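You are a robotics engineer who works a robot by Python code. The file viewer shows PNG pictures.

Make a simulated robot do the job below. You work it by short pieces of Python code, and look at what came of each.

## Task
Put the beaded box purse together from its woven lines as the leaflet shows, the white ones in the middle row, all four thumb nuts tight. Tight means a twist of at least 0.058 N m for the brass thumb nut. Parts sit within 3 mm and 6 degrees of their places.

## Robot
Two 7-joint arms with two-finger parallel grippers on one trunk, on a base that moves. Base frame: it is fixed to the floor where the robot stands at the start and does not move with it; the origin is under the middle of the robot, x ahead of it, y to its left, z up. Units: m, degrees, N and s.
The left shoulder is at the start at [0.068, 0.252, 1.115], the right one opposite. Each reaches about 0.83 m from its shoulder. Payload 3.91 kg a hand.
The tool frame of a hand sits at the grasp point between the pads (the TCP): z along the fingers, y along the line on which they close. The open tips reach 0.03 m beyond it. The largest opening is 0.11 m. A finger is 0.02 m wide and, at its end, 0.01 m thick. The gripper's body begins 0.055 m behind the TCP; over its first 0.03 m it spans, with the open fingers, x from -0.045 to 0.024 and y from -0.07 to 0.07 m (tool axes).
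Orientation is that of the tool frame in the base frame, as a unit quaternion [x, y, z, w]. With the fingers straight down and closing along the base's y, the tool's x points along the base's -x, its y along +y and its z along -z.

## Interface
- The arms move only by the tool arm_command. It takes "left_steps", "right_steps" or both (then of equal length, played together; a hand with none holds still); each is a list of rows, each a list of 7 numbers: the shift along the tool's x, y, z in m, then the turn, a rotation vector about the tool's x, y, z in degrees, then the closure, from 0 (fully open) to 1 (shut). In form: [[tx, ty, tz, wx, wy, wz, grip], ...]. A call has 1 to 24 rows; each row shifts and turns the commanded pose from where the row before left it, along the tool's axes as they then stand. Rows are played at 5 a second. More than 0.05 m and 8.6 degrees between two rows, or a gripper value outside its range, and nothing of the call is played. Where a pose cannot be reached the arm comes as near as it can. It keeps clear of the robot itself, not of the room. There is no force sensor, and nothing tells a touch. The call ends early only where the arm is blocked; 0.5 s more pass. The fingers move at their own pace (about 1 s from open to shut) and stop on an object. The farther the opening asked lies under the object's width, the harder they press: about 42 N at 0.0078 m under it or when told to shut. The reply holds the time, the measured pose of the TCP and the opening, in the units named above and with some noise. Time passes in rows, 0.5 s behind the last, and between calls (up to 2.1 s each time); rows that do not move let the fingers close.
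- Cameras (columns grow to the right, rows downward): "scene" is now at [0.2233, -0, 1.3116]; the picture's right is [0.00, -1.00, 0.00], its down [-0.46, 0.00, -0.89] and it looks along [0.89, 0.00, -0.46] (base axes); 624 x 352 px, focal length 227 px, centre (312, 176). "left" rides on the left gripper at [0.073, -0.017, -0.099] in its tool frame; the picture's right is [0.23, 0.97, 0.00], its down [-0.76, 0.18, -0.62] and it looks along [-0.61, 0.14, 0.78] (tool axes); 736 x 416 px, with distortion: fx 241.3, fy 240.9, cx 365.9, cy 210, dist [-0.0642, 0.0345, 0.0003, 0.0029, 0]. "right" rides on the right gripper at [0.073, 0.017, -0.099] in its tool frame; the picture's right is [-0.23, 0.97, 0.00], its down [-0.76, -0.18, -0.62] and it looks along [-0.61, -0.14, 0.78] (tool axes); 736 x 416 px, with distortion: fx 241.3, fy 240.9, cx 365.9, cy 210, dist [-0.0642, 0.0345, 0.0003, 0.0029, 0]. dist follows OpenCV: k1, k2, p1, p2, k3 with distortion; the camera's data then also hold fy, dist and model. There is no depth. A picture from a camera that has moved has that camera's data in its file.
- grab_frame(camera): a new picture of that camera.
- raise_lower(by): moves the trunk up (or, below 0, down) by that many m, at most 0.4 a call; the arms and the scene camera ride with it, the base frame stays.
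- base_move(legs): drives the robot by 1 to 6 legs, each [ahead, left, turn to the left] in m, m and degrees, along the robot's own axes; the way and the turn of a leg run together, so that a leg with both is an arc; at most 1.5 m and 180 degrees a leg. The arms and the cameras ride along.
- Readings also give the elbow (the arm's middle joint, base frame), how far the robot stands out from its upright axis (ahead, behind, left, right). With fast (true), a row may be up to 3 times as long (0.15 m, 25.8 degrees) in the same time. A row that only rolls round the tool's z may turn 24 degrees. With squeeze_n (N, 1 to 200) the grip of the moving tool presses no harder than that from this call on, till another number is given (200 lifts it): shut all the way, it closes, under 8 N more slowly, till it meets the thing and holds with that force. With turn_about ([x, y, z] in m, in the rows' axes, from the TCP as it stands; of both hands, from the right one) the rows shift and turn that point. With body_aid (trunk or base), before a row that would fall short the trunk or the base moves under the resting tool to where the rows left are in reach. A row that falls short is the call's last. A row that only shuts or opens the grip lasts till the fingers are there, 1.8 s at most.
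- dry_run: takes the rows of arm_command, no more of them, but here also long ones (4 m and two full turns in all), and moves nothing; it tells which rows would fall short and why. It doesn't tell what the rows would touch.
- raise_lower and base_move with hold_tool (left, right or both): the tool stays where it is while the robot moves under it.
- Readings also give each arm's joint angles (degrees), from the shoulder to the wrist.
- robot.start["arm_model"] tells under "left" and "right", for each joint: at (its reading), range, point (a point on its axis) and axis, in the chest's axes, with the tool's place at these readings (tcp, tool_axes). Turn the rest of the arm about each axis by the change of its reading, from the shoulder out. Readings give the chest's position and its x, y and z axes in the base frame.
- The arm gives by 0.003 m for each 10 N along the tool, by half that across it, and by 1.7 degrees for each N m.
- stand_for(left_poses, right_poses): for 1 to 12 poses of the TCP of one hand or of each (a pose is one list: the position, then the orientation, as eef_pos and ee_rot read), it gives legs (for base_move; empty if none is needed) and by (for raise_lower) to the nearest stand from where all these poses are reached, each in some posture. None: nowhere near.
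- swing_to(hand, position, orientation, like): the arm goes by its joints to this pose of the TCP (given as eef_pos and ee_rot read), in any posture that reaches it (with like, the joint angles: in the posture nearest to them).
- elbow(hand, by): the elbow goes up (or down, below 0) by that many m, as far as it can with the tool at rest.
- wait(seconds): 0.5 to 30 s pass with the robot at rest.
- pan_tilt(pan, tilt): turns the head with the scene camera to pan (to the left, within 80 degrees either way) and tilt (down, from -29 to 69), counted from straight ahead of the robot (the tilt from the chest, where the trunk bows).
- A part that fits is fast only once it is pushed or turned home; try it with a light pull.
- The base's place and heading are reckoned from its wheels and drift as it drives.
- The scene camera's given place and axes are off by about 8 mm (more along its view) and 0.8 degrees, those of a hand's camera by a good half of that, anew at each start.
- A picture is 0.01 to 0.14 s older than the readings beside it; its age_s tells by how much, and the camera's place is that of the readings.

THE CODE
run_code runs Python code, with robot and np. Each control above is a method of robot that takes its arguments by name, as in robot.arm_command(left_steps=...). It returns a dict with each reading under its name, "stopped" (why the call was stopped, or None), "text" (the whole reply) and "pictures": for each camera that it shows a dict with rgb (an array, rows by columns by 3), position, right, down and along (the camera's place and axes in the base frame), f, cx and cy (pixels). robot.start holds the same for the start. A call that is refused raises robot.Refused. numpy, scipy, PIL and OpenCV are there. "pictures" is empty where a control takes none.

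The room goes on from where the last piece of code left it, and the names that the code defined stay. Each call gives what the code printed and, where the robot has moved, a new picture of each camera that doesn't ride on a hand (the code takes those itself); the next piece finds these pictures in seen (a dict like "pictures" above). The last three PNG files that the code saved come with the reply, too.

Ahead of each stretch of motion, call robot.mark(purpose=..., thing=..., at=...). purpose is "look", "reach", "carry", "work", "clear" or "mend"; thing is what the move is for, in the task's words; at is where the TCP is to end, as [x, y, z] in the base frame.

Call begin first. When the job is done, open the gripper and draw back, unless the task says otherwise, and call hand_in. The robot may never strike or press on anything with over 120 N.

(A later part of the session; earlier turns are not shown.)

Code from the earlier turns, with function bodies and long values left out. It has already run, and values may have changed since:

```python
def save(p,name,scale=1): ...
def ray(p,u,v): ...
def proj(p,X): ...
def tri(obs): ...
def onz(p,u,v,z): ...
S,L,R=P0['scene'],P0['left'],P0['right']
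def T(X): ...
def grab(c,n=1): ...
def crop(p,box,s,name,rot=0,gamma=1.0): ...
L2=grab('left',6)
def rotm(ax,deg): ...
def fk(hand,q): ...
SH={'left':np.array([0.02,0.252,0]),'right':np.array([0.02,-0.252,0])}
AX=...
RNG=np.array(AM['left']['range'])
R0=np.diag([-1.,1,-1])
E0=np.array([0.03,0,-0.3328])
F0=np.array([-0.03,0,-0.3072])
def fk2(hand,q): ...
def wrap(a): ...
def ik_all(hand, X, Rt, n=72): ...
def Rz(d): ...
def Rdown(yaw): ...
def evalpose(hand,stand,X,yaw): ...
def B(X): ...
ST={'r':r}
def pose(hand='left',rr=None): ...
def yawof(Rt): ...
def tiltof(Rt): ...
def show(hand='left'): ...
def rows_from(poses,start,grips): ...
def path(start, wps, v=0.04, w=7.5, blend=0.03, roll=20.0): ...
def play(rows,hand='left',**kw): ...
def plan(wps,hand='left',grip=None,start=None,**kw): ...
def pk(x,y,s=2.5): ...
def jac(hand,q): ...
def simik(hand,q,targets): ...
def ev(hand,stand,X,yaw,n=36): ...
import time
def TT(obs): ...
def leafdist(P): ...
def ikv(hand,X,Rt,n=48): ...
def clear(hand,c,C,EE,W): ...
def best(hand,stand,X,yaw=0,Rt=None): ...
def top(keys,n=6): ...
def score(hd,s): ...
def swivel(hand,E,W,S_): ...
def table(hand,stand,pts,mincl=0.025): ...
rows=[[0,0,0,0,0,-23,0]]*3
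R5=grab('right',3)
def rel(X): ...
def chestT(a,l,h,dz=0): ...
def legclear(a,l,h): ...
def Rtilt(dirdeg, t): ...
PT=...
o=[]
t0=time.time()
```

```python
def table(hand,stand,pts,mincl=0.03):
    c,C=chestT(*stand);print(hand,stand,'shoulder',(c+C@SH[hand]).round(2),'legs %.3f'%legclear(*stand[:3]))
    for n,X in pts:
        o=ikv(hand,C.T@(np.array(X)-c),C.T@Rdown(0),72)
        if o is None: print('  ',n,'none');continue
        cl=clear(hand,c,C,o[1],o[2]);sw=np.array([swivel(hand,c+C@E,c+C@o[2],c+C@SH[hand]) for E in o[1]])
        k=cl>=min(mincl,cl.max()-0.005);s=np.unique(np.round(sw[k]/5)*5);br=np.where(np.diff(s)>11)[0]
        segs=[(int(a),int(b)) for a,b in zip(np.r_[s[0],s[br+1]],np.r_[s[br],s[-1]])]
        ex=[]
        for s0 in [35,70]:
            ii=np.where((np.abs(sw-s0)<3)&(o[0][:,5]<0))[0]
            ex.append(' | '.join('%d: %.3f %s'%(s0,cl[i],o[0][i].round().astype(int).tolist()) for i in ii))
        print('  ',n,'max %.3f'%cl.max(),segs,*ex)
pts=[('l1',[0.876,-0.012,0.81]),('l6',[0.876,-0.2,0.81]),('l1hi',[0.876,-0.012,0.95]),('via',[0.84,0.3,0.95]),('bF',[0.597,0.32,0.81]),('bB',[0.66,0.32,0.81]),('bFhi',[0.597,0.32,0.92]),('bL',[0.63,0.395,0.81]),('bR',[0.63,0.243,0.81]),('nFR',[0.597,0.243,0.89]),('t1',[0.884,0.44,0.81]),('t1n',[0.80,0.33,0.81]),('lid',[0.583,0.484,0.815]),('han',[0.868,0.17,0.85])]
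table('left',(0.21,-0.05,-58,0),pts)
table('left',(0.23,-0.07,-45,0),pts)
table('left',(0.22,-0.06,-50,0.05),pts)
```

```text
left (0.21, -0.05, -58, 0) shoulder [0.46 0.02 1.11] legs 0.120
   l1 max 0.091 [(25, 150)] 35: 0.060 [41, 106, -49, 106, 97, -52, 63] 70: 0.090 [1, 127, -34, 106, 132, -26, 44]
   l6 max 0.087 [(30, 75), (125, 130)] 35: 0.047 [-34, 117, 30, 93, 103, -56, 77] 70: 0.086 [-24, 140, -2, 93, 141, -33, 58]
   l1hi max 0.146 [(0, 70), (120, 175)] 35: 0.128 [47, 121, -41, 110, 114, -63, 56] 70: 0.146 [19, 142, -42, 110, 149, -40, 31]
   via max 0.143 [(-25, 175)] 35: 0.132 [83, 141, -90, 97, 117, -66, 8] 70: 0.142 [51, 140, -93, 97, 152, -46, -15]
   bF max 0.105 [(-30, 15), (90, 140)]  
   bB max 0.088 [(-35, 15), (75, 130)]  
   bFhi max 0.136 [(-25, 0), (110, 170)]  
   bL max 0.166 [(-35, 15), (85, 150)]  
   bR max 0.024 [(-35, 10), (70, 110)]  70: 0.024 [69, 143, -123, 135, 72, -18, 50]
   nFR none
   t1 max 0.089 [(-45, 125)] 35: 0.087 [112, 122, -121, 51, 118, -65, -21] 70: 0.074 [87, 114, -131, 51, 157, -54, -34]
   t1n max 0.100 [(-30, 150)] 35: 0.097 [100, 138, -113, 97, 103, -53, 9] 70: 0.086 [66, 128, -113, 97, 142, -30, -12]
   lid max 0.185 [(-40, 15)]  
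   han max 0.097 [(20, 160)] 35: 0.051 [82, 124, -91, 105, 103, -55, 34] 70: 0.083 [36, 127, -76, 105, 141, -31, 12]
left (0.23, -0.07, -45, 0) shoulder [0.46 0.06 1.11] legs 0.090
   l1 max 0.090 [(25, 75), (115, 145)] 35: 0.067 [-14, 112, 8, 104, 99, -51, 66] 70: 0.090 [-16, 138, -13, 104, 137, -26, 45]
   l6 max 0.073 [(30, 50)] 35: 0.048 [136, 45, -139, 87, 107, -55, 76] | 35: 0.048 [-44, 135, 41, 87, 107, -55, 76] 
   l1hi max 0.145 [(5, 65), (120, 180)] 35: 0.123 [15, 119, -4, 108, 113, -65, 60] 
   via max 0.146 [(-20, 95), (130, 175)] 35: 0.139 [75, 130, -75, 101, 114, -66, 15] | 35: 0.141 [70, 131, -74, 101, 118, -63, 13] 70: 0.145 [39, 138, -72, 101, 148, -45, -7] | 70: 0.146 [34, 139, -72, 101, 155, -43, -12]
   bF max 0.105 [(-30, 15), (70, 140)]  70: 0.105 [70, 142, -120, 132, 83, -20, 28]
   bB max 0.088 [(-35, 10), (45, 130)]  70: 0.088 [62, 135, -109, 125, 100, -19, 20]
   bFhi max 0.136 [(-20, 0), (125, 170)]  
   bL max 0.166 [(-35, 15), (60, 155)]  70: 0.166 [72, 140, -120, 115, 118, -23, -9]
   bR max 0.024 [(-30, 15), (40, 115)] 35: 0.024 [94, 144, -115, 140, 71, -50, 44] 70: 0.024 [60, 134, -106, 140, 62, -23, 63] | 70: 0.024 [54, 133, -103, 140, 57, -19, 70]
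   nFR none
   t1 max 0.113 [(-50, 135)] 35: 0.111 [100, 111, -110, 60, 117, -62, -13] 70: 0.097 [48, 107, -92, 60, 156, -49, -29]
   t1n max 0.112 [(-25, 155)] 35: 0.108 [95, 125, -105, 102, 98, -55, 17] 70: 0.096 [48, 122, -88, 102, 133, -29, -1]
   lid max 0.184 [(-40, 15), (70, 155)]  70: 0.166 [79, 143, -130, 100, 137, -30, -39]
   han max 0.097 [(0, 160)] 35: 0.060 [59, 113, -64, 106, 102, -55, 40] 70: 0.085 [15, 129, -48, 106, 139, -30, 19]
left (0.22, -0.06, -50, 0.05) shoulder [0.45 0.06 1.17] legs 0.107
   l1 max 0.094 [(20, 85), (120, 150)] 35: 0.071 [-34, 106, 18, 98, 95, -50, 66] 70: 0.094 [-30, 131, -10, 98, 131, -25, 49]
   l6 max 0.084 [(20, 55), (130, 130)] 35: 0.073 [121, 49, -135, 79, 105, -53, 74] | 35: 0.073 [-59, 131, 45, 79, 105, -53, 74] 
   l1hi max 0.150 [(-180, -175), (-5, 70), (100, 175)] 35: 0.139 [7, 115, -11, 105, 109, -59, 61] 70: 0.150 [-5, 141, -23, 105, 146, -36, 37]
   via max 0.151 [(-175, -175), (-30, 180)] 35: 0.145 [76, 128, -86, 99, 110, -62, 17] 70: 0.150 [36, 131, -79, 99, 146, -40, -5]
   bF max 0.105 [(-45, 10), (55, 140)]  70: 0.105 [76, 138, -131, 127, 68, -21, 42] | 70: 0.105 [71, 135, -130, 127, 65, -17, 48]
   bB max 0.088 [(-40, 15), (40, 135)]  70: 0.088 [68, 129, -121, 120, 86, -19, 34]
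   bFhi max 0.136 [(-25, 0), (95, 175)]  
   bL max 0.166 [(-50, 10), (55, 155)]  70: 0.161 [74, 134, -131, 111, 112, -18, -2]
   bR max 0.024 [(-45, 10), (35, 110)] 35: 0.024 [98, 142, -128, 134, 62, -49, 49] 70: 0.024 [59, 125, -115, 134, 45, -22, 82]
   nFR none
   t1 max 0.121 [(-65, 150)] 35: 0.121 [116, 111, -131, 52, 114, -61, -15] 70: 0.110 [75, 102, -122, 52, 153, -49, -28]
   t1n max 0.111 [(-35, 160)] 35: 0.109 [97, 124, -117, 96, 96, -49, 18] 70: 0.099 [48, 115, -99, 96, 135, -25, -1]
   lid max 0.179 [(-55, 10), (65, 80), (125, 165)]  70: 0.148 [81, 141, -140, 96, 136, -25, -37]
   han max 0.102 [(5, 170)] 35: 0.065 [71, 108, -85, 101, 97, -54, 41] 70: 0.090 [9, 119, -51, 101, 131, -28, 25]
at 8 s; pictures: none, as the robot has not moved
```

```python
def table2(stand,pts,sws):
    hand='left';c,C=chestT(*stand);print(stand,'shoulder',(c+C@SH[hand]).round(2),'legs %.3f'%legclear(*stand[:3]))
    for n,X in pts:
        o=ikv(hand,C.T@(np.array(X)-c),C.T@Rdown(0),180)
        if o is None: print('  ',n,'none');continue
        cl=clear(hand,c,C,o[1],o[2]);sw=np.array([swivel(hand,c+C@E,c+C@o[2],c+C@SH[hand]) for E in o[1]]);ex=[]
        for s0 in sws:
            ii=np.where((np.abs(sw-s0)<1.5)&(o[0][:,5]>0)&(o[0][:,2]<0))[0][:1]
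            ex+=['%d: %.3f %s'%(s0,cl[i],o[0][i].round().astype(int).tolist()) for i in ii]
        print('  ',n,' | '.join(ex))
pP=[('l1',[0.876,-0.012,0.81]),('l6',[0.876,-0.2,0.81]),('l1hi',[0.876,-0.012,0.92]),('liner',[0.88,0.067,0.85]),('han',[0.868,0.17,0.85])]
pW=[('bF',[0.597,0.32,0.81]),('bB',[0.66,0.32,0.81]),('bFhi',[0.597,0.32,0.92]),('bL',[0.63,0.395,0.81]),('bLhi',[0.63,0.395,0.90]),('bR',[0.63,0.243,0.81]),('nFR',[0.597,0.243,0.89]),('t1',[0.884,0.44,0.81]),('t1n',[0.80,0.33,0.81]),('lid',[0.583,0.484,0.815]),('han',[0.868,0.17,0.85])]
for dz in [0,0.05]:
    table2((0.26,-0.04,-35,dz),pP,[0,20,40])
    table2((0.26,-0.04,0,dz),pW,[0,20,40])
table2((0.24,-0.05,-42,0.05),pP,[0,20,40])
table2((0.24,-0.05,-8,0.05),pW,[0,20,40])
```

```text
(0.26, -0.04, -35, 0) shoulder [0.46 0.13 1.11] legs 0.072
   l1 0: -0.001 [94, 64, -78, 102, -103, 82, -108] | 20: 0.025 [126, 61, -120, 102, -91, 66, -106]
   l6 0: -0.024 [106, 33, -90, 77, -99, 81, -101] | 20: 0.009 [120, 31, -113, 77, -83, 68, -101] | 40: 0.044 [131, 24, -135, 77, -66, 56, -105]
   l1hi 0: 0.026 [117, 66, -88, 105, -91, 90, -106] | 20: 0.071 [149, 61, -131, 105, -79, 74, -108]
   liner 0: 0.038 [89, 76, -68, 107, -99, 85, -115] | 20: 0.061 [147, 72, -138, 107, -88, 68, -114]
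   han 20: 0.069 [29, 99, -20, 110, -89, 68, -127] | 40: 0.078 [11, 114, -16, 110, -77, 51, -129]
(0.26, -0.04, 0, 0) shoulder [0.33 0.21 1.11] legs 0.030
   bF 0: -0.009 [47, 78, -37, 133, -111, 84, -130] | 20: -0.009 [145, 78, -144, 133, -106, 66, -124]
   bB 0: 0.003 [78, 73, -65, 121, -107, 83, -133] | 20: 0.007 [133, 71, -129, 121, -99, 66, -129]
   bFhi 0: -0.017 [108, 86, -80, 138, -91, 90, -128] | 40: 0.043 [13, 126, -2, 138, -78, 52, -132]
   bL 0: -0.013 [31, 80, -18, 121, -106, 82, -146]
   bLhi 0: -0.019 [30, 87, -4, 124, -94, 89, -146] | 20: -0.010 [19, 104, -3, 124, -86, 71, -146] | 40: 0.026 [14, 121, -9, 124, -76, 53, -149]
   bR 0: 0.020 [93, 67, -85, 131, -110, 83, -115] | 20: 0.024 [132, 61, -129, 131, -104, 65, -110]
   nFR 0: 0.006 [108, 72, -86, 141, -97, 89, -111] | 20: 0.021 [154, 65, -138, 141, -92, 69, -109]
   t1 0: 0.101 [105, 45, -85, 47, -94, 80, -177] | 20: 0.104 [115, 44, -111, 47, -76, 72, -178] | 40: 0.118 [124, 39, -135, 47, -56, 64, 178]
   t1n 0: 0.054 [101, 56, -84, 89, -100, 81, -147] | 20: 0.061 [124, 54, -117, 89, -86, 67, -146]
   lid 0: -0.012 [154, 106, -138, 117, -105, 82, -164] | 20: -0.020 [81, 100, -77, 117, -96, 65, -161] | 40: -0.006 [26, 110, -36, 117, -87, 48, -161]
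   han 0: 0.038 [111, 31, -91, 75, -95, 84, -136] | 20: 0.043 [124, 29, -114, 75, -79, 71, -137] | 40: 0.049 [135, 22, -135, 75, -62, 60, -142]
(0.26, -0.04, -35, 0.05) shoulder [0.45 0.14 1.17] legs 0.072
   l1 0: 0.008 [85, 59, -80, 93, -105, 77, -110] | 20: 0.049 [111, 57, -116, 93, -93, 62, -108]
   l6 0: -0.012 [96, 28, -90, 66, -100, 76, -107] | 20: 0.028 [107, 26, -113, 66, -84, 65, -106] | 40: 0.063 [117, 21, -133, 66, -66, 55, -110]
   l1hi 0: 0.049 [100, 63, -83, 100, -96, 87, -108] | 20: 0.099 [130, 60, -123, 100, -84, 71, -108]
   liner 0: 0.034 [74, 71, -64, 100, -104, 81, -117] | 20: 0.065 [120, 70, -121, 100, -92, 66, -115]
   han 0: 0.059 [22, 79, -12, 104, -104, 80, -129] | 40: 0.083 [-15, 111, 0, 104, -80, 48, -127]
(0.26, -0.04, 0, 0.05) shoulder [0.31 0.21 1.17] legs 0.030
   bF 0: -0.001 [49, 74, -52, 125, -116, 79, -132] | 20: -0.001 [115, 74, -127, 125, -111, 62, -124]
   bB 0: 0.014 [71, 68, -71, 114, -111, 78, -135] | 20: 0.018 [114, 66, -122, 114, -103, 61, -130]
   bFhi 0: -0.012 [73, 81, -59, 133, -100, 87, -130]
   bL 0: -0.003 [37, 75, -34, 113, -112, 79, -148] | 20: -0.009 [111, 79, -119, 113, -103, 62, -143]
   bLhi 0: -0.015 [51, 83, -38, 119, -100, 84, -146] | 40: 0.022 [-8, 119, 0, 119, -82, 49, -146]
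   bR 0: 0.024 [80, 63, -84, 123, -115, 79, -118] | 20: 0.024 [114, 58, -124, 123, -109, 62, -111]
   nFR 0: 0.013 [90, 69, -84, 135, -106, 85, -113] | 20: 0.026 [133, 63, -132, 135, -101, 67, -109]
   t1 0: 0.142 [95, 32, -82, 24, -94, 75, 171] | 20: 0.142 [100, 32, -105, 24, -75, 71, 171] | 40: 0.139 [104, 30, -126, 24, -54, 67, 169]
   t1n 0: 0.074 [89, 51, -82, 80, -103, 77, -151] | 20: 0.079 [108, 49, -112, 80, -88, 64, -149] | 40: 0.105 [122, 42, -139, 80, -72, 51, -152]
   lid 20: -0.021 [93, 93, -100, 110, -100, 61, -160] | 40: -0.010 [-4, 105, -17, 110, -91, 45, -158]
   han 0: 0.027 [101, 27, -91, 65, -97, 79, -141] | 20: 0.037 [112, 25, -113, 65, -80, 68, -141] | 40: 0.045 [121, 19, -134, 65, -62, 58, -146]
(0.24, -0.05, -42, 0.05) shoulder [0.45 0.1  1.17] legs 0.094
   l1 0: 0.000 [67, 69, -60, 96, -107, 78, -113] | 20: 0.043 [107, 70, -112, 96, -95, 63, -110]
   l6 0: -0.011 [93, 41, -87, 73, -101, 76, -106] | 20: 0.035 [108, 39, -113, 73, -86, 64, -105] | 40: 0.073 [120, 33, -136, 73, -68, 52, -108]
   l1hi 0: 0.048 [94, 75, -77, 102, -96, 86, -111] | 20: 0.104 [143, 70, -138, 102, -84, 70, -111]
   liner 0: 0.022 [39, 78, -28, 101, -104, 81, -121] | 20: 0.057 [131, 82, -133, 101, -92, 65, -119]
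   han 20: 0.063 [89, 97, -91, 103, -93, 65, -131] | 40: 0.077 [17, 106, -34, 103, -81, 49, -132]
(0.24, -0.05, -8, 0.05) shoulder [0.33 0.19 1.17] legs 0.013
   bF 0: 0.016 [1, 73, -2, 126, -117, 80, -136] | 20: 0.010 [104, 88, -116, 126, -112, 63, -128] | 40: 0.037 [-22, 110, 0, 126, -109, 44, -119]
   bB 0: 0.025 [39, 75, -38, 115, -112, 78, -138] | 20: 0.027 [116, 79, -125, 115, -104, 61, -132]
   bFhi 0: 0.002 [150, 98, -136, 134, -100, 87, -133] | 20: 0.010 [31, 103, -28, 134, -94, 68, -131] | 40: 0.048 [12, 119, -18, 134, -88, 49, -130]
   bL 20: 0.005 [105, 91, -114, 114, -103, 62, -146] | 40: 0.024 [-11, 106, -9, 114, -95, 45, -143]
   bLhi 0: 0.002 [150, 101, -136, 120, -101, 85, -150] | 20: 0.005 [47, 100, -46, 120, -92, 67, -148] | 40: 0.034 [14, 115, -25, 120, -82, 49, -149]
   bR 0: 0.024 [58, 72, -62, 125, -116, 79, -121] | 20: 0.024 [114, 71, -126, 125, -111, 62, -113]
   nFR 0: 0.022 [57, 79, -50, 137, -107, 86, -117]
   t1 0: 0.148 [91, 45, -78, 31, -95, 76, 173] | 20: 0.149 [99, 45, -102, 31, -76, 70, 172] | 40: 0.144 [105, 43, -126, 31, -55, 65, 170]
   t1n 0: 0.079 [81, 61, -73, 82, -103, 77, -152] | 20: 0.084 [108, 61, -112, 82, -89, 63, -150] | 40: 0.110 [126, 53, -143, 82, -73, 50, -153]
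   lid 0: 0.013 [148, 115, -141, 109, -109, 78, -169] | 20: -0.001 [111, 104, -118, 109, -100, 62, -165] | 40: 0.005 [43, 104, -64, 109, -90, 45, -163]
   han 0: 0.029 [98, 39, -87, 71, -99, 80, -140] | 20: 0.040 [112, 37, -112, 71, -83, 68, -140] | 40: 0.050 [123, 31, -135, 71, -65, 57, -144]
at 8 s; pictures: none, as the robot has not moved
```

```python
q0r=[126.9,43.2,-62.4,119.1,-66.8,115.1,-97.3];q1r=[131.7,44.9,-68.4,119.2,-65.5,111.3,-168.6]
Xa,Ra,_,_=fk2('right',q0r);Xb,Rb,_,_=fk2('right',q1r)
print(simik('right',q0r,[(Xa,Ra@Rz(-68.6*t)) for t in np.linspace(0,1,30)])[-1].round(1),q1r)
def jac(hand,q):
    a=AX[hand];Rm=np.eye(3);axs=[];P=[]
    for i in range(7):
        if i==3: E=SH[hand]+Rm@E0
        if i==4: W=E+Rm@F0
        axs.append(Rm@np.array(a[i],float));P.append(SH[hand] if i<3 else (E if i==3 else W));Rm=Rm@rotm(a[i],q[i])
    X=W+Rm@np.array([0,0,-0.19]);axs=np.array(axs)
    return X,Rm@R0,np.vstack([np.cross(axs,X-np.array(P)).T,axs.T])
def simpath(stand,q,wps,hand='left',cC=None,verbose=True):
    c,C=cC or chestT(*stand);X,Rt,_,_=fk2(hand,q);cur=(c+C@X,C@Rt);worst=9;wl=99;outs=[]
    for n,Xw,yw in wps:
        Rw=Rdown(yw) if np.isscalar(yw) else yw
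        ps=path(cur,[(Xw,Rw)],v=0.02,w=8);qs=simik(hand,q,[(C.T@(x-c),C.T@r_) for x,r_ in ps]);q=qs[-1];cur=ps[-1]
        cl=min(clear(hand,c,C,fk2(hand,x)[2][None],fk2(hand,x)[3])[0] for x in qs);lim=min(np.minimum(x-RNG[:,0],RNG[:,1]-x)[:6].min() for x in qs)
        _,_,E,W=fk2(hand,q);worst=min(worst,cl);wl=min(wl,lim)
        if verbose: print('  ',n,'cl %.3f lim %.0f sw %.0f'%(cl,lim,swivel(hand,c+C@E,c+C@W,c+C@SH[hand])),q.round().astype(int).tolist(),(c+C@E).round(2))
    return worst,wl,q
def qat(stand,X,yaw,sw0,sign=-1,cC=None):
    c,C=cC or chestT(*stand);o=ikv('left',C.T@(np.array(X)-c),C.T@Rdown(yaw),360)
    sw=np.array([swivel('left',c+C@E,c+C@o[2],c+C@SH['left']) for E in o[1]]);k=np.where(o[0][:,5]*sign>0)[0]
    return o[0][k[np.argmin(np.abs(sw[k]-sw0))]]
cyc=[('l1hi',[0.876,-0.012,0.90],0),('l6hi',[0.876,-0.2,0.90],0),('l6',[0.876,-0.2,0.81],0),('l6hi',[0.876,-0.2,0.90],0),('via',[0.85,0.3,0.94],45),('bFhi',[0.597,0.32,0.92],90),('bF',[0.597,0.32,0.81],90),('bFhi',[0.597,0.32,0.90],90),('t1hi',[0.884,0.44,0.86],90),('t1',[0.884,0.44,0.81],90),('t1hi',[0.86,0.42,0.90],90),('bRhi',[0.63,0.243,0.90],0),('bR',[0.63,0.243,0.81],0),('bRhi',[0.63,0.243,0.90],0),('lid',[0.583,0.484,0.815],0),('via',[0.85,0.3,0.92],0),('l1hi',[0.876,-0.012,0.90],0),('l1',[0.876,-0.012,0.81],0)]
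for stand,sw0 in [((0.21,-0.06,-58,0.05),65),((0.19,-0.02,-65,0.05),75)]:
    print(stand);simpath(stand,qat(stand,[0.876,-0.012,0.81],0,sw0),cyc)
```

```text
[ 119.6   39.8  -53.3  119.1  -68.9  121.5 -163. ] [131.7, 44.9, -68.4, 119.2, -65.5, 111.3, -168.6]
(0.21, -0.06, -58, 0.05)
   l1hi cl 0.095 lim 21 sw 62 [5, 126, -35, 106, 127, -35, 48] [0.73 0.11 1.33]
   l6hi cl 0.125 lim 11 sw 61 [-25, 136, 1, 92, 134, -42, 61] [ 0.75 -0.02  1.31]
   l6 cl 0.090 lim 10 sw 65 [-42, 137, 6, 85, 134, -33, 61] [ 0.77 -0.05  1.24]
   l6hi cl 0.094 lim 10 sw 61 [-25, 136, 1, 92, 134, -42, 61] [ 0.75 -0.02  1.31]
   via cl 0.120 lim 11 sw 69 [48, 131, -95, 93, 147, -42, 35] [0.63 0.25 1.34]
   bFhi cl 0.099 lim -3 sw 85 [50, 150, -128, 129, 155, -13, 51] [0.53 0.25 1.4 ]
   bF cl 0.105 lim -1 sw 91 [64, 132, -140, 122, 155, 2, 52] [0.59 0.3  1.31]
   bFhi cl 0.107 lim 0 sw 86 [52, 147, -130, 128, 154, -10, 51] [0.54 0.26 1.39]
   t1hi cl 0.112 lim -4 sw 80 [74, 110, -133, 49, 168, -54, 52] [0.68 0.27 1.21]
   t1 cl 0.075 lim -10 sw 85 [94, 104, -157, 42, 174, -53, 49] [0.69 0.26 1.16]
   t1hi cl 0.087 lim -10 sw 78 [59, 119, -117, 66, 165, -49, 55] [0.66 0.27 1.27]
   bRhi cl 0.053 lim 1 sw 88 [40, 142, -114, 138, 118, -2, 12] [0.6  0.22 1.4 ]
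   bR cl 0.024 lim 7 sw 107 [25, 118, -109, 130, 128, 18, 10] [0.7  0.21 1.3 ]
   bRhi cl 0.027 lim 5 sw 87 [41, 142, -114, 138, 114, -3, 15] [0.6  0.22 1.4 ]
   lid cl 0.062 lim -9 sw 56 [94, 156, -139, 89, 120, -38, -32] [0.43 0.36 1.24]
   via cl 0.127 lim -8 sw 53 [66, 130, -99, 93, 126, -48, 3] [0.61 0.29 1.3 ]
   l1hi cl 0.106 lim 17 sw 33 [37, 108, -46, 106, 101, -57, 61] [0.72 0.2  1.25]
   l1 cl 0.062 lim 39 sw 32 [32, 97, -47, 100, 91, -52, 64] [0.74 0.19 1.19]
(0.19, -0.02, -65, 0.05)
   l1hi cl 0.094 lim 17 sw 73 [3, 130, -44, 103, 145, -30, 35] [0.72 0.07 1.34]
   l6hi cl 0.122 lim 8 sw 73 [-24, 139, -11, 88, 152, -38, 49] [ 0.73 -0.05  1.31]
   l6 cl 0.081 lim 8 sw 75 [-41, 137, -4, 81, 152, -31, 48] [ 0.74 -0.07  1.25]
   l6hi cl 0.086 lim 8 sw 73 [-24, 139, -11, 88, 152, -39, 49] [ 0.73 -0.05  1.31]
   via cl 0.122 lim 3 sw 78 [44, 132, -102, 92, 161, -39, 27] [0.65 0.22 1.35]
   bFhi cl 0.099 lim -7 sw 88 [49, 150, -133, 130, 171, -11, 38] [0.55 0.25 1.41]
   bF cl 0.105 lim -7 sw 90 [67, 135, -145, 122, 171, 2, 38] [0.59 0.3  1.31]
   bFhi cl 0.107 lim -7 sw 89 [52, 147, -134, 129, 171, -8, 38] [0.56 0.26 1.39]
   t1hi cl 0.108 lim -19 sw 92 [75, 110, -146, 48, 183, -54, 47] [0.69 0.26 1.21]
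   t1 cl 0.073 lim -21 sw 92 [98, 107, -168, 41, 183, -53, 47] [0.69 0.26 1.16]
   t1hi cl 0.083 lim -23 sw 92 [55, 118, -128, 65, 182, -48, 47] [0.68 0.25 1.27]
   bRhi cl 0.053 lim -17 sw 89 [42, 143, -118, 138, 138, -1, -5] [0.6  0.22 1.4 ]
   bR cl 0.024 lim 7 sw 100 [43, 122, -123, 130, 141, 13, -4] [0.68 0.23 1.3 ]
   bRhi cl 0.027 lim 4 sw 89 [42, 143, -118, 138, 138, -1, -5] [0.6  0.22 1.4 ]
   lid cl 0.062 lim -10 sw 65 [90, 157, -146, 91, 130, -32, -36] [0.45 0.36 1.26]
   via cl 0.127 lim -9 sw 64 [59, 132, -104, 92, 140, -42, -4] [0.63 0.27 1.32]
   l1hi cl 0.111 lim 15 sw 60 [14, 123, -44, 103, 127, -37, 48] [0.72 0.12 1.32]
   l1 cl 0.087 lim 25 sw 60 [-2, 112, -34, 97, 117, -32, 54] [0.75 0.11 1.25]
at 8 s; pictures: none, as the robot has not moved
```

```python
print([T(onz(R5,x/2.5,y/2.5,0)) for x,y in [(1490,243),(1300,337),(1150,415),(1090,437)]])
print('panel corner',TT([(R,1058/2,148/2),(R5,1367/2.5,392/2.5)]),TT([(R,1088/2,128/2),(R5,1400/2.5,388/2.5)]))
crop(S,(60,120,260,352),5,'a.png');crop(L2,(500,60,736,330),4.5,'b.png',rot=180);crop(L,(330,100,736,400),3.5,'c.png',rot=180)
```

```text
[array([-0.3034,  0.6044,  0.    ]), array([0.0376, 0.5936, 0.    ]), array([0.3691, 0.5918, 0.    ]), array([ 0.5067,  0.5679, -0.    ])]
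panel corner (array([0.3271, 0.1096, 0.9004]), array([0.0696, 0.0696])) (array([0.3173, 0.1023, 0.9216]), array([0.0711, 0.0711]))
at 8 s; pictures: a.png, b.png, c.png
```

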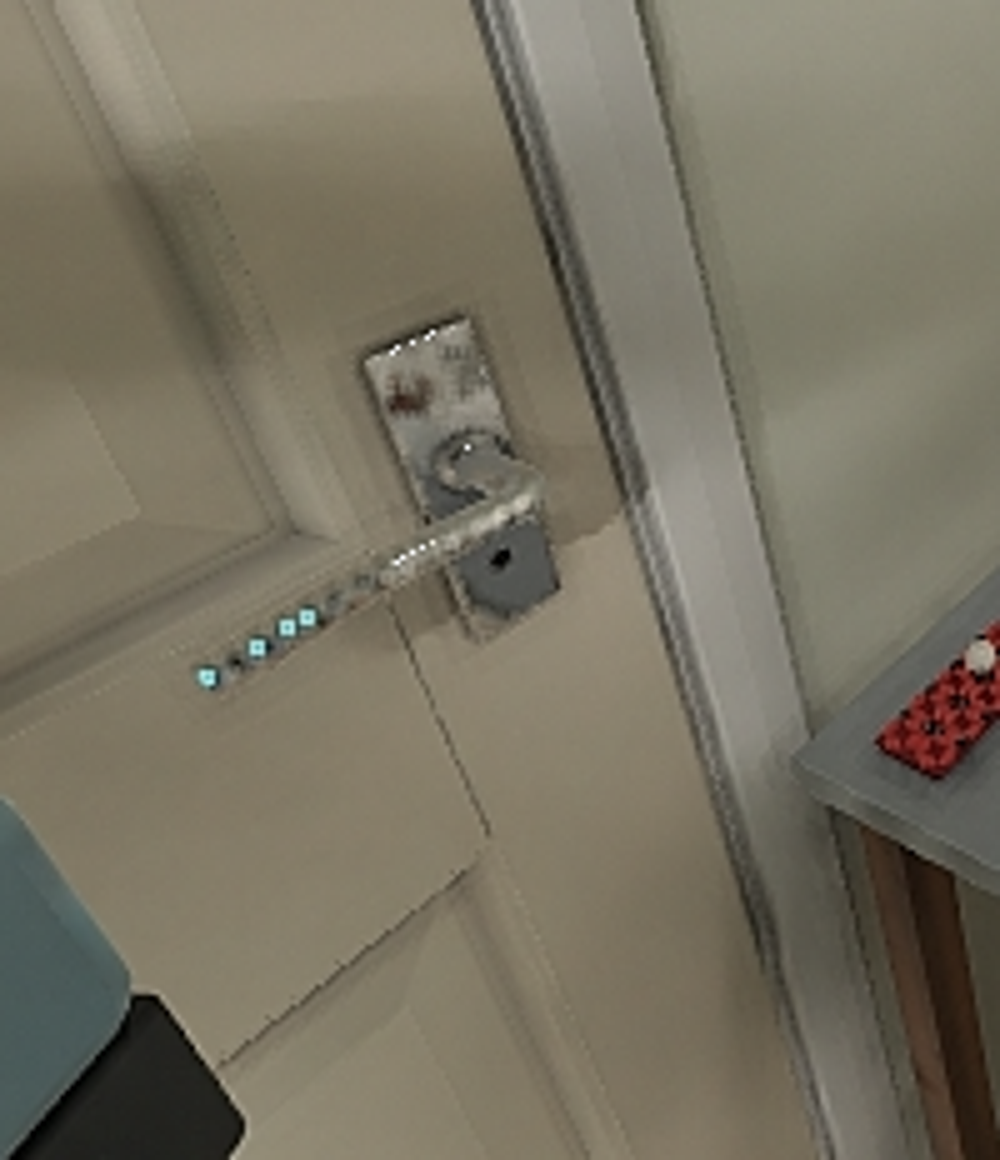

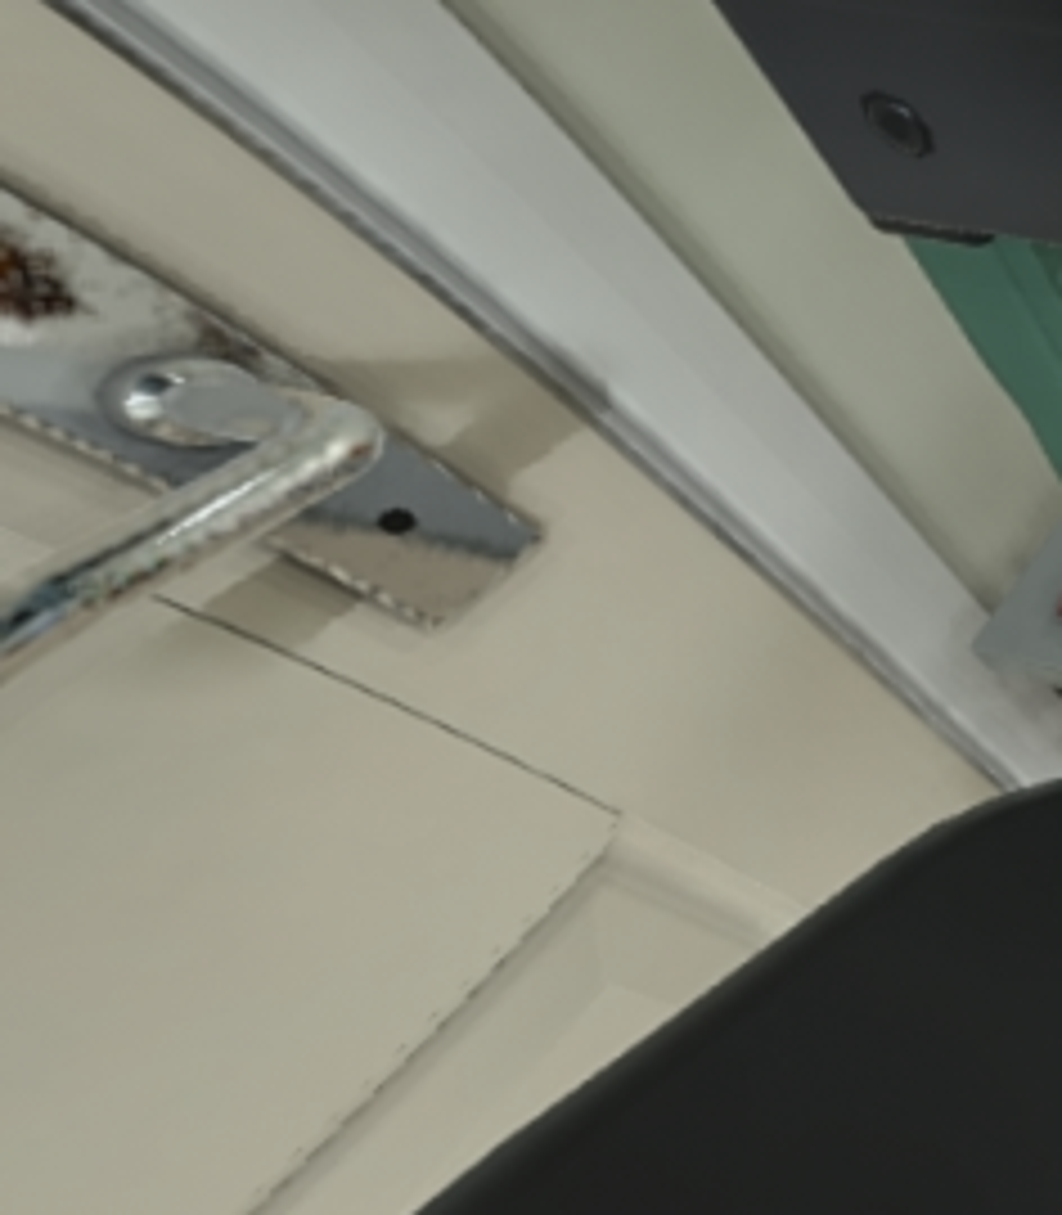

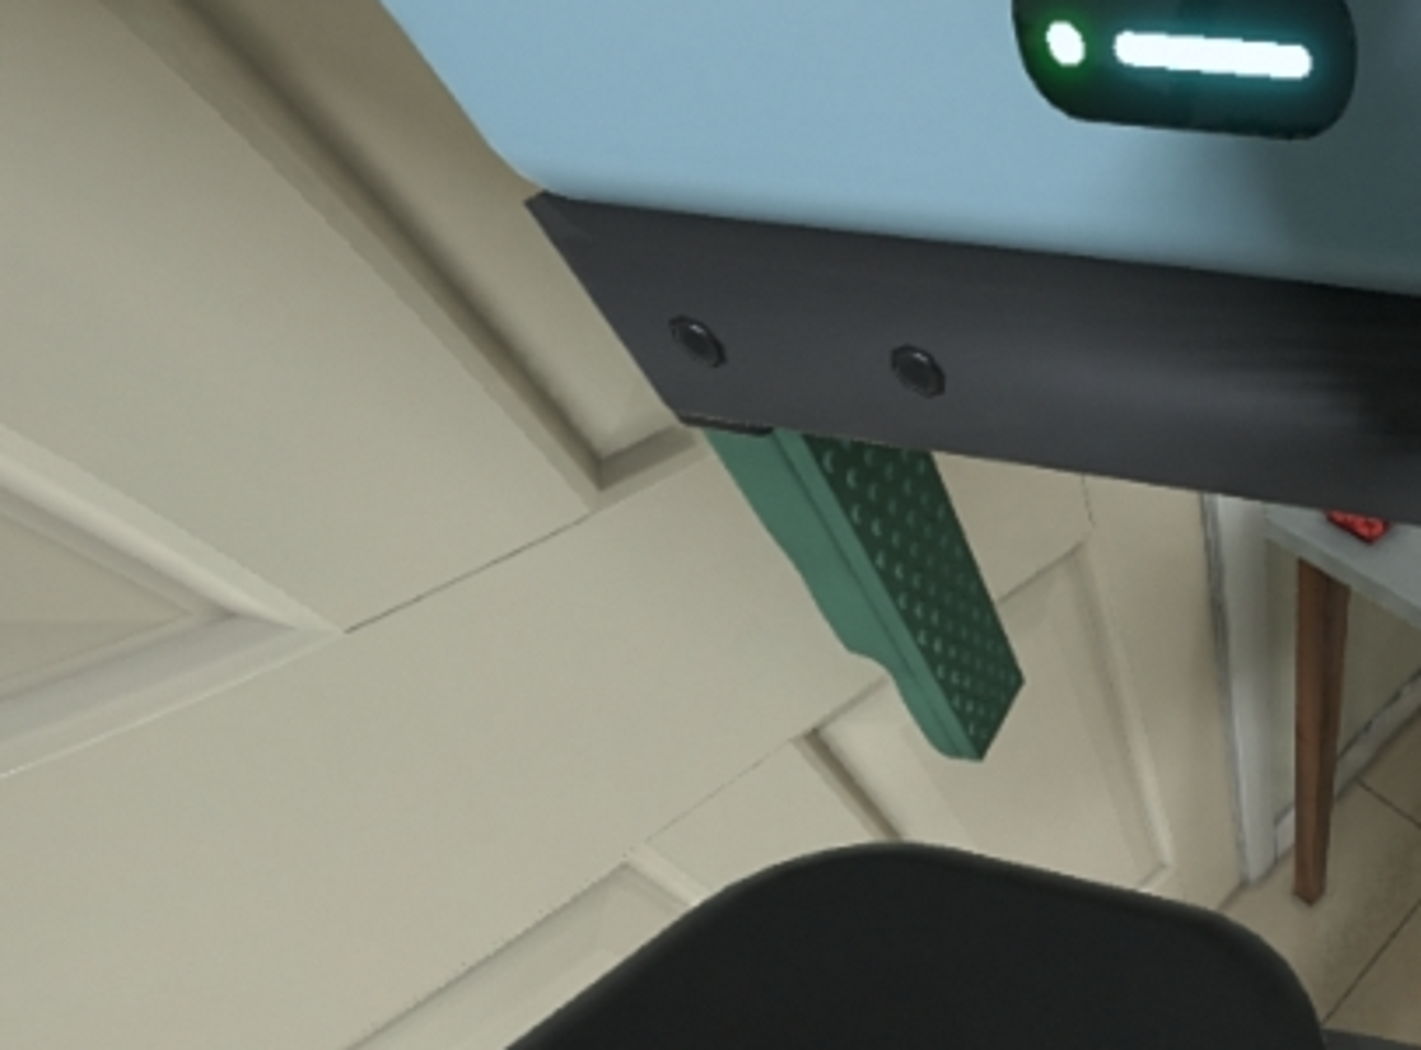

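```python
def handledist(P):
    P=np.atleast_2d(P);c=np.stack([np.clip(P[:,0],0.27,0.41),np.clip(P[:,1],0.535,0.6),np.clip(P[:,2],1.01,1.06)],1);return np.linalg.norm(P-c,axis=1)
def clear(hand,c,C,EE,W):
    t=np.linspace(0,1,7)[None,:,None]
    fa=EE[:,None]*(1-t)+W*t;ua=SH[hand]*(1-t)+EE[:,None]*t
    dch=np.linalg.norm(np.maximum(np.abs(fa-[0.0,0,-0.12])-[0.11,0.16,0.22],0),axis=2).min(1)-0.05
    fa=fa@C.T+c;ua=ua@C.T+c;n=len(EE);rad=np.linspace(0.068,0.045,7)
    d1=(leafdist(fa.reshape(-1,3)).reshape(n,7)-rad).min(1)
    d2=leafdist(ua.reshape(-1,3)).reshape(n,7).min(1)-0.062
    d3=(handledist(fa.reshape(-1,3)).reshape(n,7)-rad).min(1)
    return np.minimum.reduce([d1,d2,d3,(0.58-fa[:,:,1]-rad).min(1),dch+0.03,fa[:,0,2]-0.06-0.86+np.where(fa[:,0,0]<0.45,0.1,0)])
def qat(stand,X,yaw,sw0,cC=None,ref=None):
    c,C=cC or chestT(*stand);o=ikv('left',C.T@(np.array(X)-c),C.T@Rdown(yaw),360)
    sw=np.array([swivel('left',c+C@E,c+C@o[2],c+C@SH['left']) for E in o[1]]);k=np.where((o[0][:,5]>0)&(o[0][:,0]<60))[0]
    return o[0][k[np.argmin(np.abs(sw[k]-sw0))]]
cyc=[('l1hi',[0.876,-0.012,0.90],0),('l6hi',[0.876,-0.2,0.90],0),('l6',[0.876,-0.2,0.81],0),('l6hi',[0.876,-0.2,0.92],0),('via',[0.85,0.3,0.94],45),('bFhi',[0.597,0.32,0.92],90),('bF',[0.597,0.32,0.81],90),('bFhi',[0.597,0.32,0.90],90),('t1hi',[0.884,0.44,0.86],90),('t1',[0.884,0.44,0.81],90),('t1hi',[0.86,0.42,0.90],90),('bRhi',[0.63,0.243,0.90],180),('bR',[0.63,0.243,0.81],180),('bRhi',[0.63,0.243,0.90],180),('lid',[0.583,0.484,0.815],180),('via',[0.85,0.3,0.92],90),('l1hi',[0.876,-0.012,0.90],0),('l1',[0.876,-0.012,0.81],0)]
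for stand,sw0 in [((0.22,-0.09,-45,0.0),35),((0.19,-0.06,-55,0.0),35),((0.21,-0.08,-48,0.04),30)]:
    print(stand,legclear(*stand[:3]));simpath(stand,qat(stand,[0.876,-0.012,0.81],0,sw0),cyc)
```

```text
(0.22, -0.09, -45, 0.0) 0.08309397513308986
   l1hi cl 0.052 lim 38 sw 27 [13, 109, -3, 106, -77, 66, -119] [0.71 0.22 1.21]
   l6hi cl 0.081 lim 11 sw 42 [-25, 136, 28, 91, -61, 58, -111] [0.76 0.04 1.24]
   l6 cl 0.067 lim 9 sw 47 [-37, 138, 28, 88, -63, 48, -110] [0.77 0.01 1.2 ]
   l6hi cl 0.071 lim 9 sw 41 [-23, 136, 28, 91, -60, 60, -111] [0.75 0.05 1.25]
   via cl 0.084 lim 13 sw 45 [62, 129, -74, 94, -56, 59, -129] [0.58 0.3  1.27]
   bFhi cl 0.099 lim -12 sw 64 [62, 159, -107, 132, -57, 32, -100] [0.43 0.26 1.36]
   bF cl 0.105 lim -11 sw 83 [55, 136, -117, 127, -68, 7, -86] [0.55 0.3  1.3 ]
   bFhi cl 0.107 lim -9 sw 65 [62, 156, -109, 131, -60, 29, -97] [0.44 0.27 1.35]
   t1hi cl 0.095 lim -8 sw 51 [73, 110, -96, 55, -45, 63, -113] [0.63 0.31 1.17]
   t1 cl 0.086 lim 38 sw 57 [77, 104, -106, 51, -40, 58, -116] [0.65 0.3  1.14]
   t1hi cl 0.096 lim 27 sw 49 [70, 120, -90, 69, -49, 62, -107] [0.6  0.32 1.22]
   bRhi cl 0.053 lim -3 sw 84 [37, 150, -94, 140, -32, 11, -17] [0.55 0.2  1.39]
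   bR cl 0.024 lim -1 sw 94 [27, 131, -93, 136, -32, -6, -15] [0.64 0.23 1.31]
   bRhi cl 0.027 lim -3 sw 84 [37, 150, -94, 140, -33, 12, -16] [0.55 0.2  1.39]
   lid cl 0.051 lim -3 sw 70 [80, 141, -131, 95, -38, 32, -44] [0.46 0.34 1.25]
   via cl 0.057 lim 6 sw 43 [65, 126, -77, 94, -59, 58, -82] [0.58 0.31 1.26]
   l1hi cl 0.001 lim 21 sw -0 [59, 87, -33, 106, -93, 88, -117] [0.71 0.25 1.1 ]
   l1 cl -0.024 lim 28 sw 5 [53, 83, -38, 103, -99, 78, -118] [0.71 0.24 1.07]
(0.19, -0.06, -55, 0.0) 0.12402449723523237
   l1hi cl 0.049 lim 32 sw 38 [32, 115, -32, 104, -69, 58, -125] [0.7  0.19 1.24]
   l6hi cl 0.089 lim 21 sw 40 [-18, 126, 19, 90, -62, 59, -112] [0.75 0.04 1.23]
   l6 cl 0.068 lim 19 sw 47 [-32, 128, 21, 86, -63, 49, -112] [0.76 0.01 1.19]
   l6hi cl 0.072 lim 19 sw 39 [-15, 126, 19, 90, -61, 62, -113] [0.74 0.05 1.24]
   via cl 0.093 lim 14 sw 49 [67, 133, -86, 90, -51, 58, -134] [0.58 0.28 1.28]
   bFhi cl 0.099 lim -16 sw 66 [63, 163, -115, 128, -51, 32, -105] [0.43 0.25 1.36]
   bF cl 0.105 lim -14 sw 81 [65, 141, -128, 124, -59, 10, -95] [0.53 0.29 1.3 ]
   bFhi cl 0.107 lim -12 sw 68 [64, 159, -118, 128, -54, 28, -103] [0.45 0.26 1.35]
   t1hi cl 0.095 lim -11 sw 56 [86, 114, -115, 46, -38, 64, -118] [0.64 0.29 1.16]
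   t1 cl 0.068 lim 17 sw 60 [97, 109, -130, 42, -34, 61, -120] [0.65 0.28 1.13]
   t1hi cl 0.078 lim 22 sw 54 [77, 123, -104, 63, -42, 62, -112] [0.61 0.3  1.22]
   bRhi cl 0.053 lim -4 sw 86 [41, 151, -105, 137, -20, 13, -29] [0.55 0.19 1.38]
   bR cl 0.024 lim -2 sw 91 [42, 132, -109, 133, -20, -2, -28] [0.62 0.23 1.31]
   bRhi cl 0.027 lim -4 sw 86 [41, 151, -105, 137, -20, 13, -29] [0.55 0.19 1.38]
   lid cl 0.051 lim -3 sw 75 [82, 145, -140, 91, -27, 32, -52] [0.48 0.33 1.25]
   via cl 0.057 lim 3 sw 52 [65, 132, -89, 90, -49, 54, -90] [0.59 0.28 1.27]
   l1hi cl 0.061 lim 16 sw 21 [54, 105, -43, 104, -80, 71, -121] [0.7  0.22 1.18]
   l1 cl 0.020 lim 40 sw 24 [50, 98, -48, 100, -87, 62, -120] [0.72 0.21 1.14]
(0.21, -0.08, -48, 0.04) 0.09778819836746025
   l1hi cl 0.047 lim 32 sw 11 [-20, 94, 30, 102, -90, 76, -118] [0.71 0.24 1.16]
   l6hi cl 0.058 lim 17 sw 34 [-41, 130, 39, 85, -70, 61, -109] [0.76 0.05 1.23]
   l6 cl 0.067 lim 12 sw 40 [-54, 133, 39, 80, -70, 51, -110] [0.77 0.02 1.18]
   l6hi cl 0.071 lim 14 sw 33 [-39, 129, 39, 86, -69, 63, -109] [0.76 0.05 1.24]
   via cl -0.012 lim 2 sw -35 [-21, 52, 76, 92, -117, 113, -124] [0.56 0.33 1.02]
   bFhi cl 0.047 lim -12 sw -45 [-22, 11, 97, 131, -118, 127, -93] [0.35 0.28 0.93]
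   bF cl 0.090 lim -11 sw -41 [-19, 1, 83, 124, -133, 111, -102] [0.31 0.24 0.91]
   bFhi cl 0.092 lim -9 sw -44 [-21, 9, 94, 130, -122, 124, -95] [0.34 0.27 0.93]
   t1hi cl 0.035 lim -9 sw -40 [-11, 59, 74, 50, -131, 97, -112] [0.61 0.31 1.03]
   t1 cl 0.059 lim 19 sw -39 [-6, 58, 67, 43, -131, 90, -114] [0.61 0.3  1.02]
   t1hi cl 0.065 lim 9 sw -42 [-16, 54, 81, 66, -130, 106, -105] [0.58 0.32 1.02]
   bRhi cl -0.059 lim -31 sw -72 [7, 12, 89, 138, -148, 146, -14] [0.45 0.18 0.85]
   bR cl 0.022 lim -29 sw -67 [4, 0, 82, 132, -155, 126, -18] [0.38 0.15 0.84]
   bRhi cl 0.022 lim -31 sw -72 [7, 12, 89, 138, -148, 146, -13] [0.45 0.18 0.85]
   lid cl 0.032 lim -29 sw -56 [-13, 14, 105, 93, -145, 113, -44] [0.38 0.27 0.91]
   via cl 0.013 lim -4 sw -43 [-11, 49, 73, 92, -126, 116, -84] [0.57 0.31 0.99]
   l1hi cl -0.032 lim -1 sw -8 [27, 78, -4, 102, -102, 92, -120] [0.7  0.24 1.09]
   l1 cl -0.044 lim 24 sw -9 [27, 70, -11, 96, -111, 85, -122] [0.69 0.23 1.04]
at 8 s; pictures: none, as the robot has not moved
```

```python
HS=np.array([[0,0,0.015,0.02],[-0.01,0.025,-0.075,0.04],[-0.01,-0.025,-0.075,0.04],[0.075,-0.017,-0.11,0.03],[0,0,-0.19,0.06],[0.08,0,0.025,0.012],[-0.08,0,0.025,0.012]])
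def fullclear(q,cC,held=True):
    c,C=cC;X,Rt,E,W=fk2('left',q);a=clear('left',c,C,E[None],W)[0]
    H=HS if held else HS[:5]
    P=(H[:,:3]@Rt.T+X)@C.T+c
    h=np.minimum.reduce([leafdist(P),1.0-P[:,0],0.58-P[:,1]])-H[:,3]
    return a,h.min(),c+C@X,C@Rt
def jline(qa,qb,cC,name=''):
    o=[fullclear(np.array(qa)*(1-t)+np.array(qb)*t,cC) for t in np.linspace(0,1,25)]
    Z=np.array([x[2] for x in o]);tl=max(np.degrees(np.arccos(min(1,-x[3][2,2]))) for x in o)
    print('  %s arm %.3f hand %.3f zmin %.3f tilt %.0f mid %s'%(name,min(x[0] for x in o),min(x[1] for x in o),Z[:,2].min(),tl,Z[12].round(2)))
def qfam(X,yaw,cC,q1=-28,Rt=None,q2=None):
    c,C=cC;o=ikv('left',C.T@(np.array(X)-c),C.T@(Rdown(yaw) if Rt is None else Rt),720)
    if o is None: return None
    k=np.where((o[0][:,5]>0)&(o[0][:,0]<60)&(np.abs(o[0][:,2]-30)<75))[0]
    if not len(k): return None
    return o[0][k[np.argmin(np.abs(o[0][k,0]-q1))]]
for stand in [(0.195,-0.085,-48,0),(0.215,-0.105,-42,0),(0.18,-0.06,-56,0)]:
    cC=chestT(*stand);print(stand,'sh',(cC[0]+cC[1]@SH['left']).round(3),'legs %.3f'%legclear(*stand[:3]));Q={}
    for n,X,y,q1 in [('l1',[0.876,-0.012,0.81],0,-20),('l1hi',[0.876,-0.012,0.91],0,-10),('l6',[0.876,-0.2,0.81],0,-40),('l6hi',[0.876,-0.2,0.91],0,-30),('via',[0.85,0.29,0.92],30,-20),('bFhi',[0.597,0.32,0.90],90,-48),('bF',[0.597,0.32,0.81],90,-42),('bBhi',[0.66,0.32,0.90],90,-45),('bL',[0.63,0.395,0.81],180,-42),('bRhi',[0.63,0.243,0.90],180,-42),('nFR',[0.597,0.243,0.89],90,-45),('t1',[0.884,0.44,0.81],90,-20),('t1n',[0.80,0.33,0.81],90,-25),('lid',[0.583,0.484,0.815],180,-42),('han',[0.868,0.17,0.85],0,0),('liner',[0.88,0.067,0.85],0,-10)]:
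        q=qfam(X,y,cC,q1);Q[n]=q
        if q is None: print('  ',n,None);continue
        a,h,_,_=fullclear(q,cC);_,_,E,W=fk2('left',q)
        print('  ',n,q.round().astype(int).tolist(),'arm %.3f hand %.3f sw %.0f'%(a,h,swivel('left',cC[0]+cC[1]@E,cC[0]+cC[1]@W,cC[0]+cC[1]@SH['left'])))
    for a,b in [('l1hi','via'),('l6hi','via'),('via','bFhi'),('via','bBhi'),('l1hi','bBhi')]: jline(Q[a],Q[b],cC,a+'>'+b)
```

```text
(0.195, -0.085, -48, 0) sh [0.429 0.032 1.114] legs 0.104
   l1 [-20, 144, -25, 98, -6, 24, -170] arm 0.076 hand 0.032 sw 88
   l1hi [-13, 89, 40, 102, -91, 89, -121] arm 0.001 hand 0.032 sw 0
   l6 [-40, 131, 33, 84, -67, 53, -112] arm 0.059 hand 0.032 sw 41
   l6hi [-30, 126, 40, 88, -70, 68, -110] arm 0.081 hand 0.032 sw 30
   via [-23, 55, 80, 90, -112, 112, -139] arm 0.061 hand 0.069 sw -31
   bFhi [-48, 12, 90, 128, -99, 100, -83] arm 0.129 hand 0.041 sw -13
   bF [-42, 10, 76, 124, -112, 92, -86] arm 0.105 hand 0.030 sw -11
   bBhi [-45, 23, 89, 121, -100, 102, -79] arm 0.101 hand 0.027 sw -15
   bL [-42, 17, 79, 107, -109, 91, -7] arm 0.123 hand 0.120 sw -12
   bRhi [-42, 21, 87, 137, -100, 105, 25] arm 0.056 hand 0.009 sw -18
   nFR [-45, 14, 85, 141, -101, 102, -68] arm 0.077 hand -0.006 sw -14
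   t1 [-20, 66, 65, 40, -110, 86, -112] arm 0.063 hand 0.048 sw -18
   t1n [-25, 42, 71, 92, -116, 98, -85] arm 0.053 hand 0.118 sw -24
   lid [-42, 15, 86, 91, -109, 91, -25] arm 0.051 hand 0.031 sw -14
   han [0, 53, 53, 98, -121, 110, -155] arm -0.008 hand 0.040 sw -35
   liner [-10, 73, 39, 100, -103, 92, -133] arm -0.031 hand 0.028 sw -9
  l1hi>via arm -0.011 hand 0.007 zmin 0.910 tilt 3 mid [0.9  0.12 0.92]
  l6hi>via arm 0.008 hand -0.034 zmin 0.910 tilt 5 mid [0.94 0.01 0.96]
  via>bFhi arm 0.061 hand 0.032 zmin 0.882 tilt 2 mid [0.72 0.32 0.88]
  via>bBhi arm 0.061 hand 0.027 zmin 0.891 tilt 1 mid [0.76 0.31 0.89]
  l1hi>bBhi arm -0.033 hand 0.002 zmin 0.863 tilt 10 mid [0.8  0.13 0.86]
(0.215, -0.105, -42, 0) sh [0.435 0.036 1.114] legs 0.075
   l1 [-20, 109, 17, 100, -81, 55, -120] arm 0.040 hand 0.032 sw 33
   l1hi [-10, 99, 30, 104, -85, 80, -120] arm 0.037 hand 0.032 sw 11
   l6 [-40, 139, 32, 85, -64, 50, -112] arm 0.065 hand 0.032 sw 45
   l6hi [-30, 134, 38, 89, -65, 64, -111] arm 0.090 hand 0.032 sw 35
   via [-20, 59, 74, 92, -110, 111, -137] arm 0.066 hand 0.069 sw -29
   bFhi [-48, 16, 89, 130, -99, 100, -83] arm 0.129 hand 0.041 sw -13
   bF [-42, 14, 73, 126, -112, 92, -86] arm 0.105 hand 0.030 sw -11
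   bBhi [-45, 28, 87, 122, -100, 102, -79] arm 0.101 hand 0.027 sw -15
   bL [-42, 22, 77, 108, -109, 90, -6] arm 0.122 hand 0.120 sw -11
   bRhi [-42, 25, 84, 138, -100, 105, 25] arm 0.056 hand 0.009 sw -17
   nFR None
   t1 [-20, 69, 55, 45, -103, 84, -109] arm 0.076 hand 0.048 sw -10
   t1n [-25, 47, 66, 94, -114, 96, -84] arm 0.062 hand 0.118 sw -20
   lid [-42, 19, 83, 93, -108, 91, -25] arm 0.051 hand 0.031 sw -13
   han [0, 134, -45, 100, -13, 29, 173] arm 0.082 hand 0.040 sw 84
   liner [-10, 143, -31, 101, -9, 28, -176] arm 0.094 hand 0.028 sw 86
  l1hi>via arm 0.007 hand 0.002 zmin 0.910 tilt 4 mid [0.91 0.11 0.93]
  l6hi>via arm 0.026 hand -0.035 zmin 0.910 tilt 5 mid [0.94 0.02 0.96]
  via>bFhi arm 0.066 hand 0.031 zmin 0.880 tilt 3 mid [0.72 0.31 0.88]
  via>bBhi arm 0.066 hand 0.026 zmin 0.889 tilt 2 mid [0.76 0.31 0.89]
  l1hi>bBhi arm -0.024 hand 0.002 zmin 0.865 tilt 12 mid [0.81 0.11 0.87]
(0.18, -0.06, -56, 0) sh [0.428 0.023 1.114] legs 0.129
   l1 [-20, 144, -37, 98, 19, 25, 169] arm 0.074 hand 0.032 sw 98
   l1hi [-10, 75, 48, 102, -100, 100, -123] arm -0.042 hand 0.032 sw -14
   l6 [-40, 119, 37, 85, -74, 58, -110] arm 0.043 hand 0.032 sw 33
   l6hi [-30, 114, 44, 88, -77, 74, -109] arm 0.059 hand 0.032 sw 20
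   via [-29, 49, 88, 89, -113, 112, -140] arm 0.057 hand 0.069 sw -31
   bFhi [-48, 4, 92, 126, -99, 101, -85] arm 0.129 hand 0.041 sw -13
   bF [-42, 2, 79, 123, -112, 92, -88] arm 0.105 hand 0.030 sw -11
   bBhi [-45, 16, 92, 119, -101, 103, -81] arm 0.101 hand 0.027 sw -16
   bL [-42, 10, 83, 105, -109, 91, -8] arm 0.129 hand 0.120 sw -12
   bRhi [-42, 13, 90, 135, -101, 106, 23] arm 0.056 hand 0.009 sw -19
   nFR [-45, 6, 88, 139, -101, 102, -70] arm 0.077 hand -0.006 sw -15
   t1 [-20, 60, 82, 35, -124, 90, -117] arm 0.039 hand 0.048 sw -33
   t1n [-25, 35, 79, 90, -119, 100, -89] arm 0.039 hand 0.118 sw -28
   lid [-42, 8, 89, 89, -109, 92, -27] arm 0.051 hand 0.031 sw -15
   han [-6, 48, 65, 97, -123, 112, -157] arm -0.016 hand 0.040 sw -38
   liner [-10, 61, 50, 99, -111, 101, -137] arm -0.030 hand 0.028 sw -22
  l1hi>via arm -0.048 hand 0.015 zmin 0.910 tilt 2 mid [0.89 0.12 0.91]
  l6hi>via arm -0.014 hand -0.031 zmin 0.910 tilt 5 mid [0.94 0.01 0.94]
  via>bFhi arm 0.057 hand 0.035 zmin 0.888 tilt 1 mid [0.72 0.32 0.89]
  via>bBhi arm 0.057 hand 0.027 zmin 0.895 tilt 1 mid [0.76 0.31 0.9 ]
  l1hi>bBhi arm -0.052 hand 0.003 zmin 0.855 tilt 10 mid [0.8  0.14 0.86]
at 8 s; pictures: none, as the robot has not moved
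```

```python
robot.mark(purpose="look",thing="free room for the right elbow",at=ST['r']['right_eef_pos'])
r=robot.pan_tilt(pan=-80,tilt=30);ST['r']=r
print(r['head pan, tilt'],r.get('cut short'))
S5=grab('scene',2);crop(S5,(0,0,624,352),2.5,'a.png',gamma=0.8)
print(proj(S5,[B([0.085,-0.64,1.18]),B([0.085,-0.64,0]),B([0.0,-0.75,0]),B([0.3,-0.75,0])])*2.5)
```

```text
[-80.0, 29.9] None
[[1040.5843  275.3704]
 [ 901.7302  888.0659]
 [ 941.8821  834.4576]
 [ 799.7426  809.7688]]
at 10 s; pictures: scene, a.png
```

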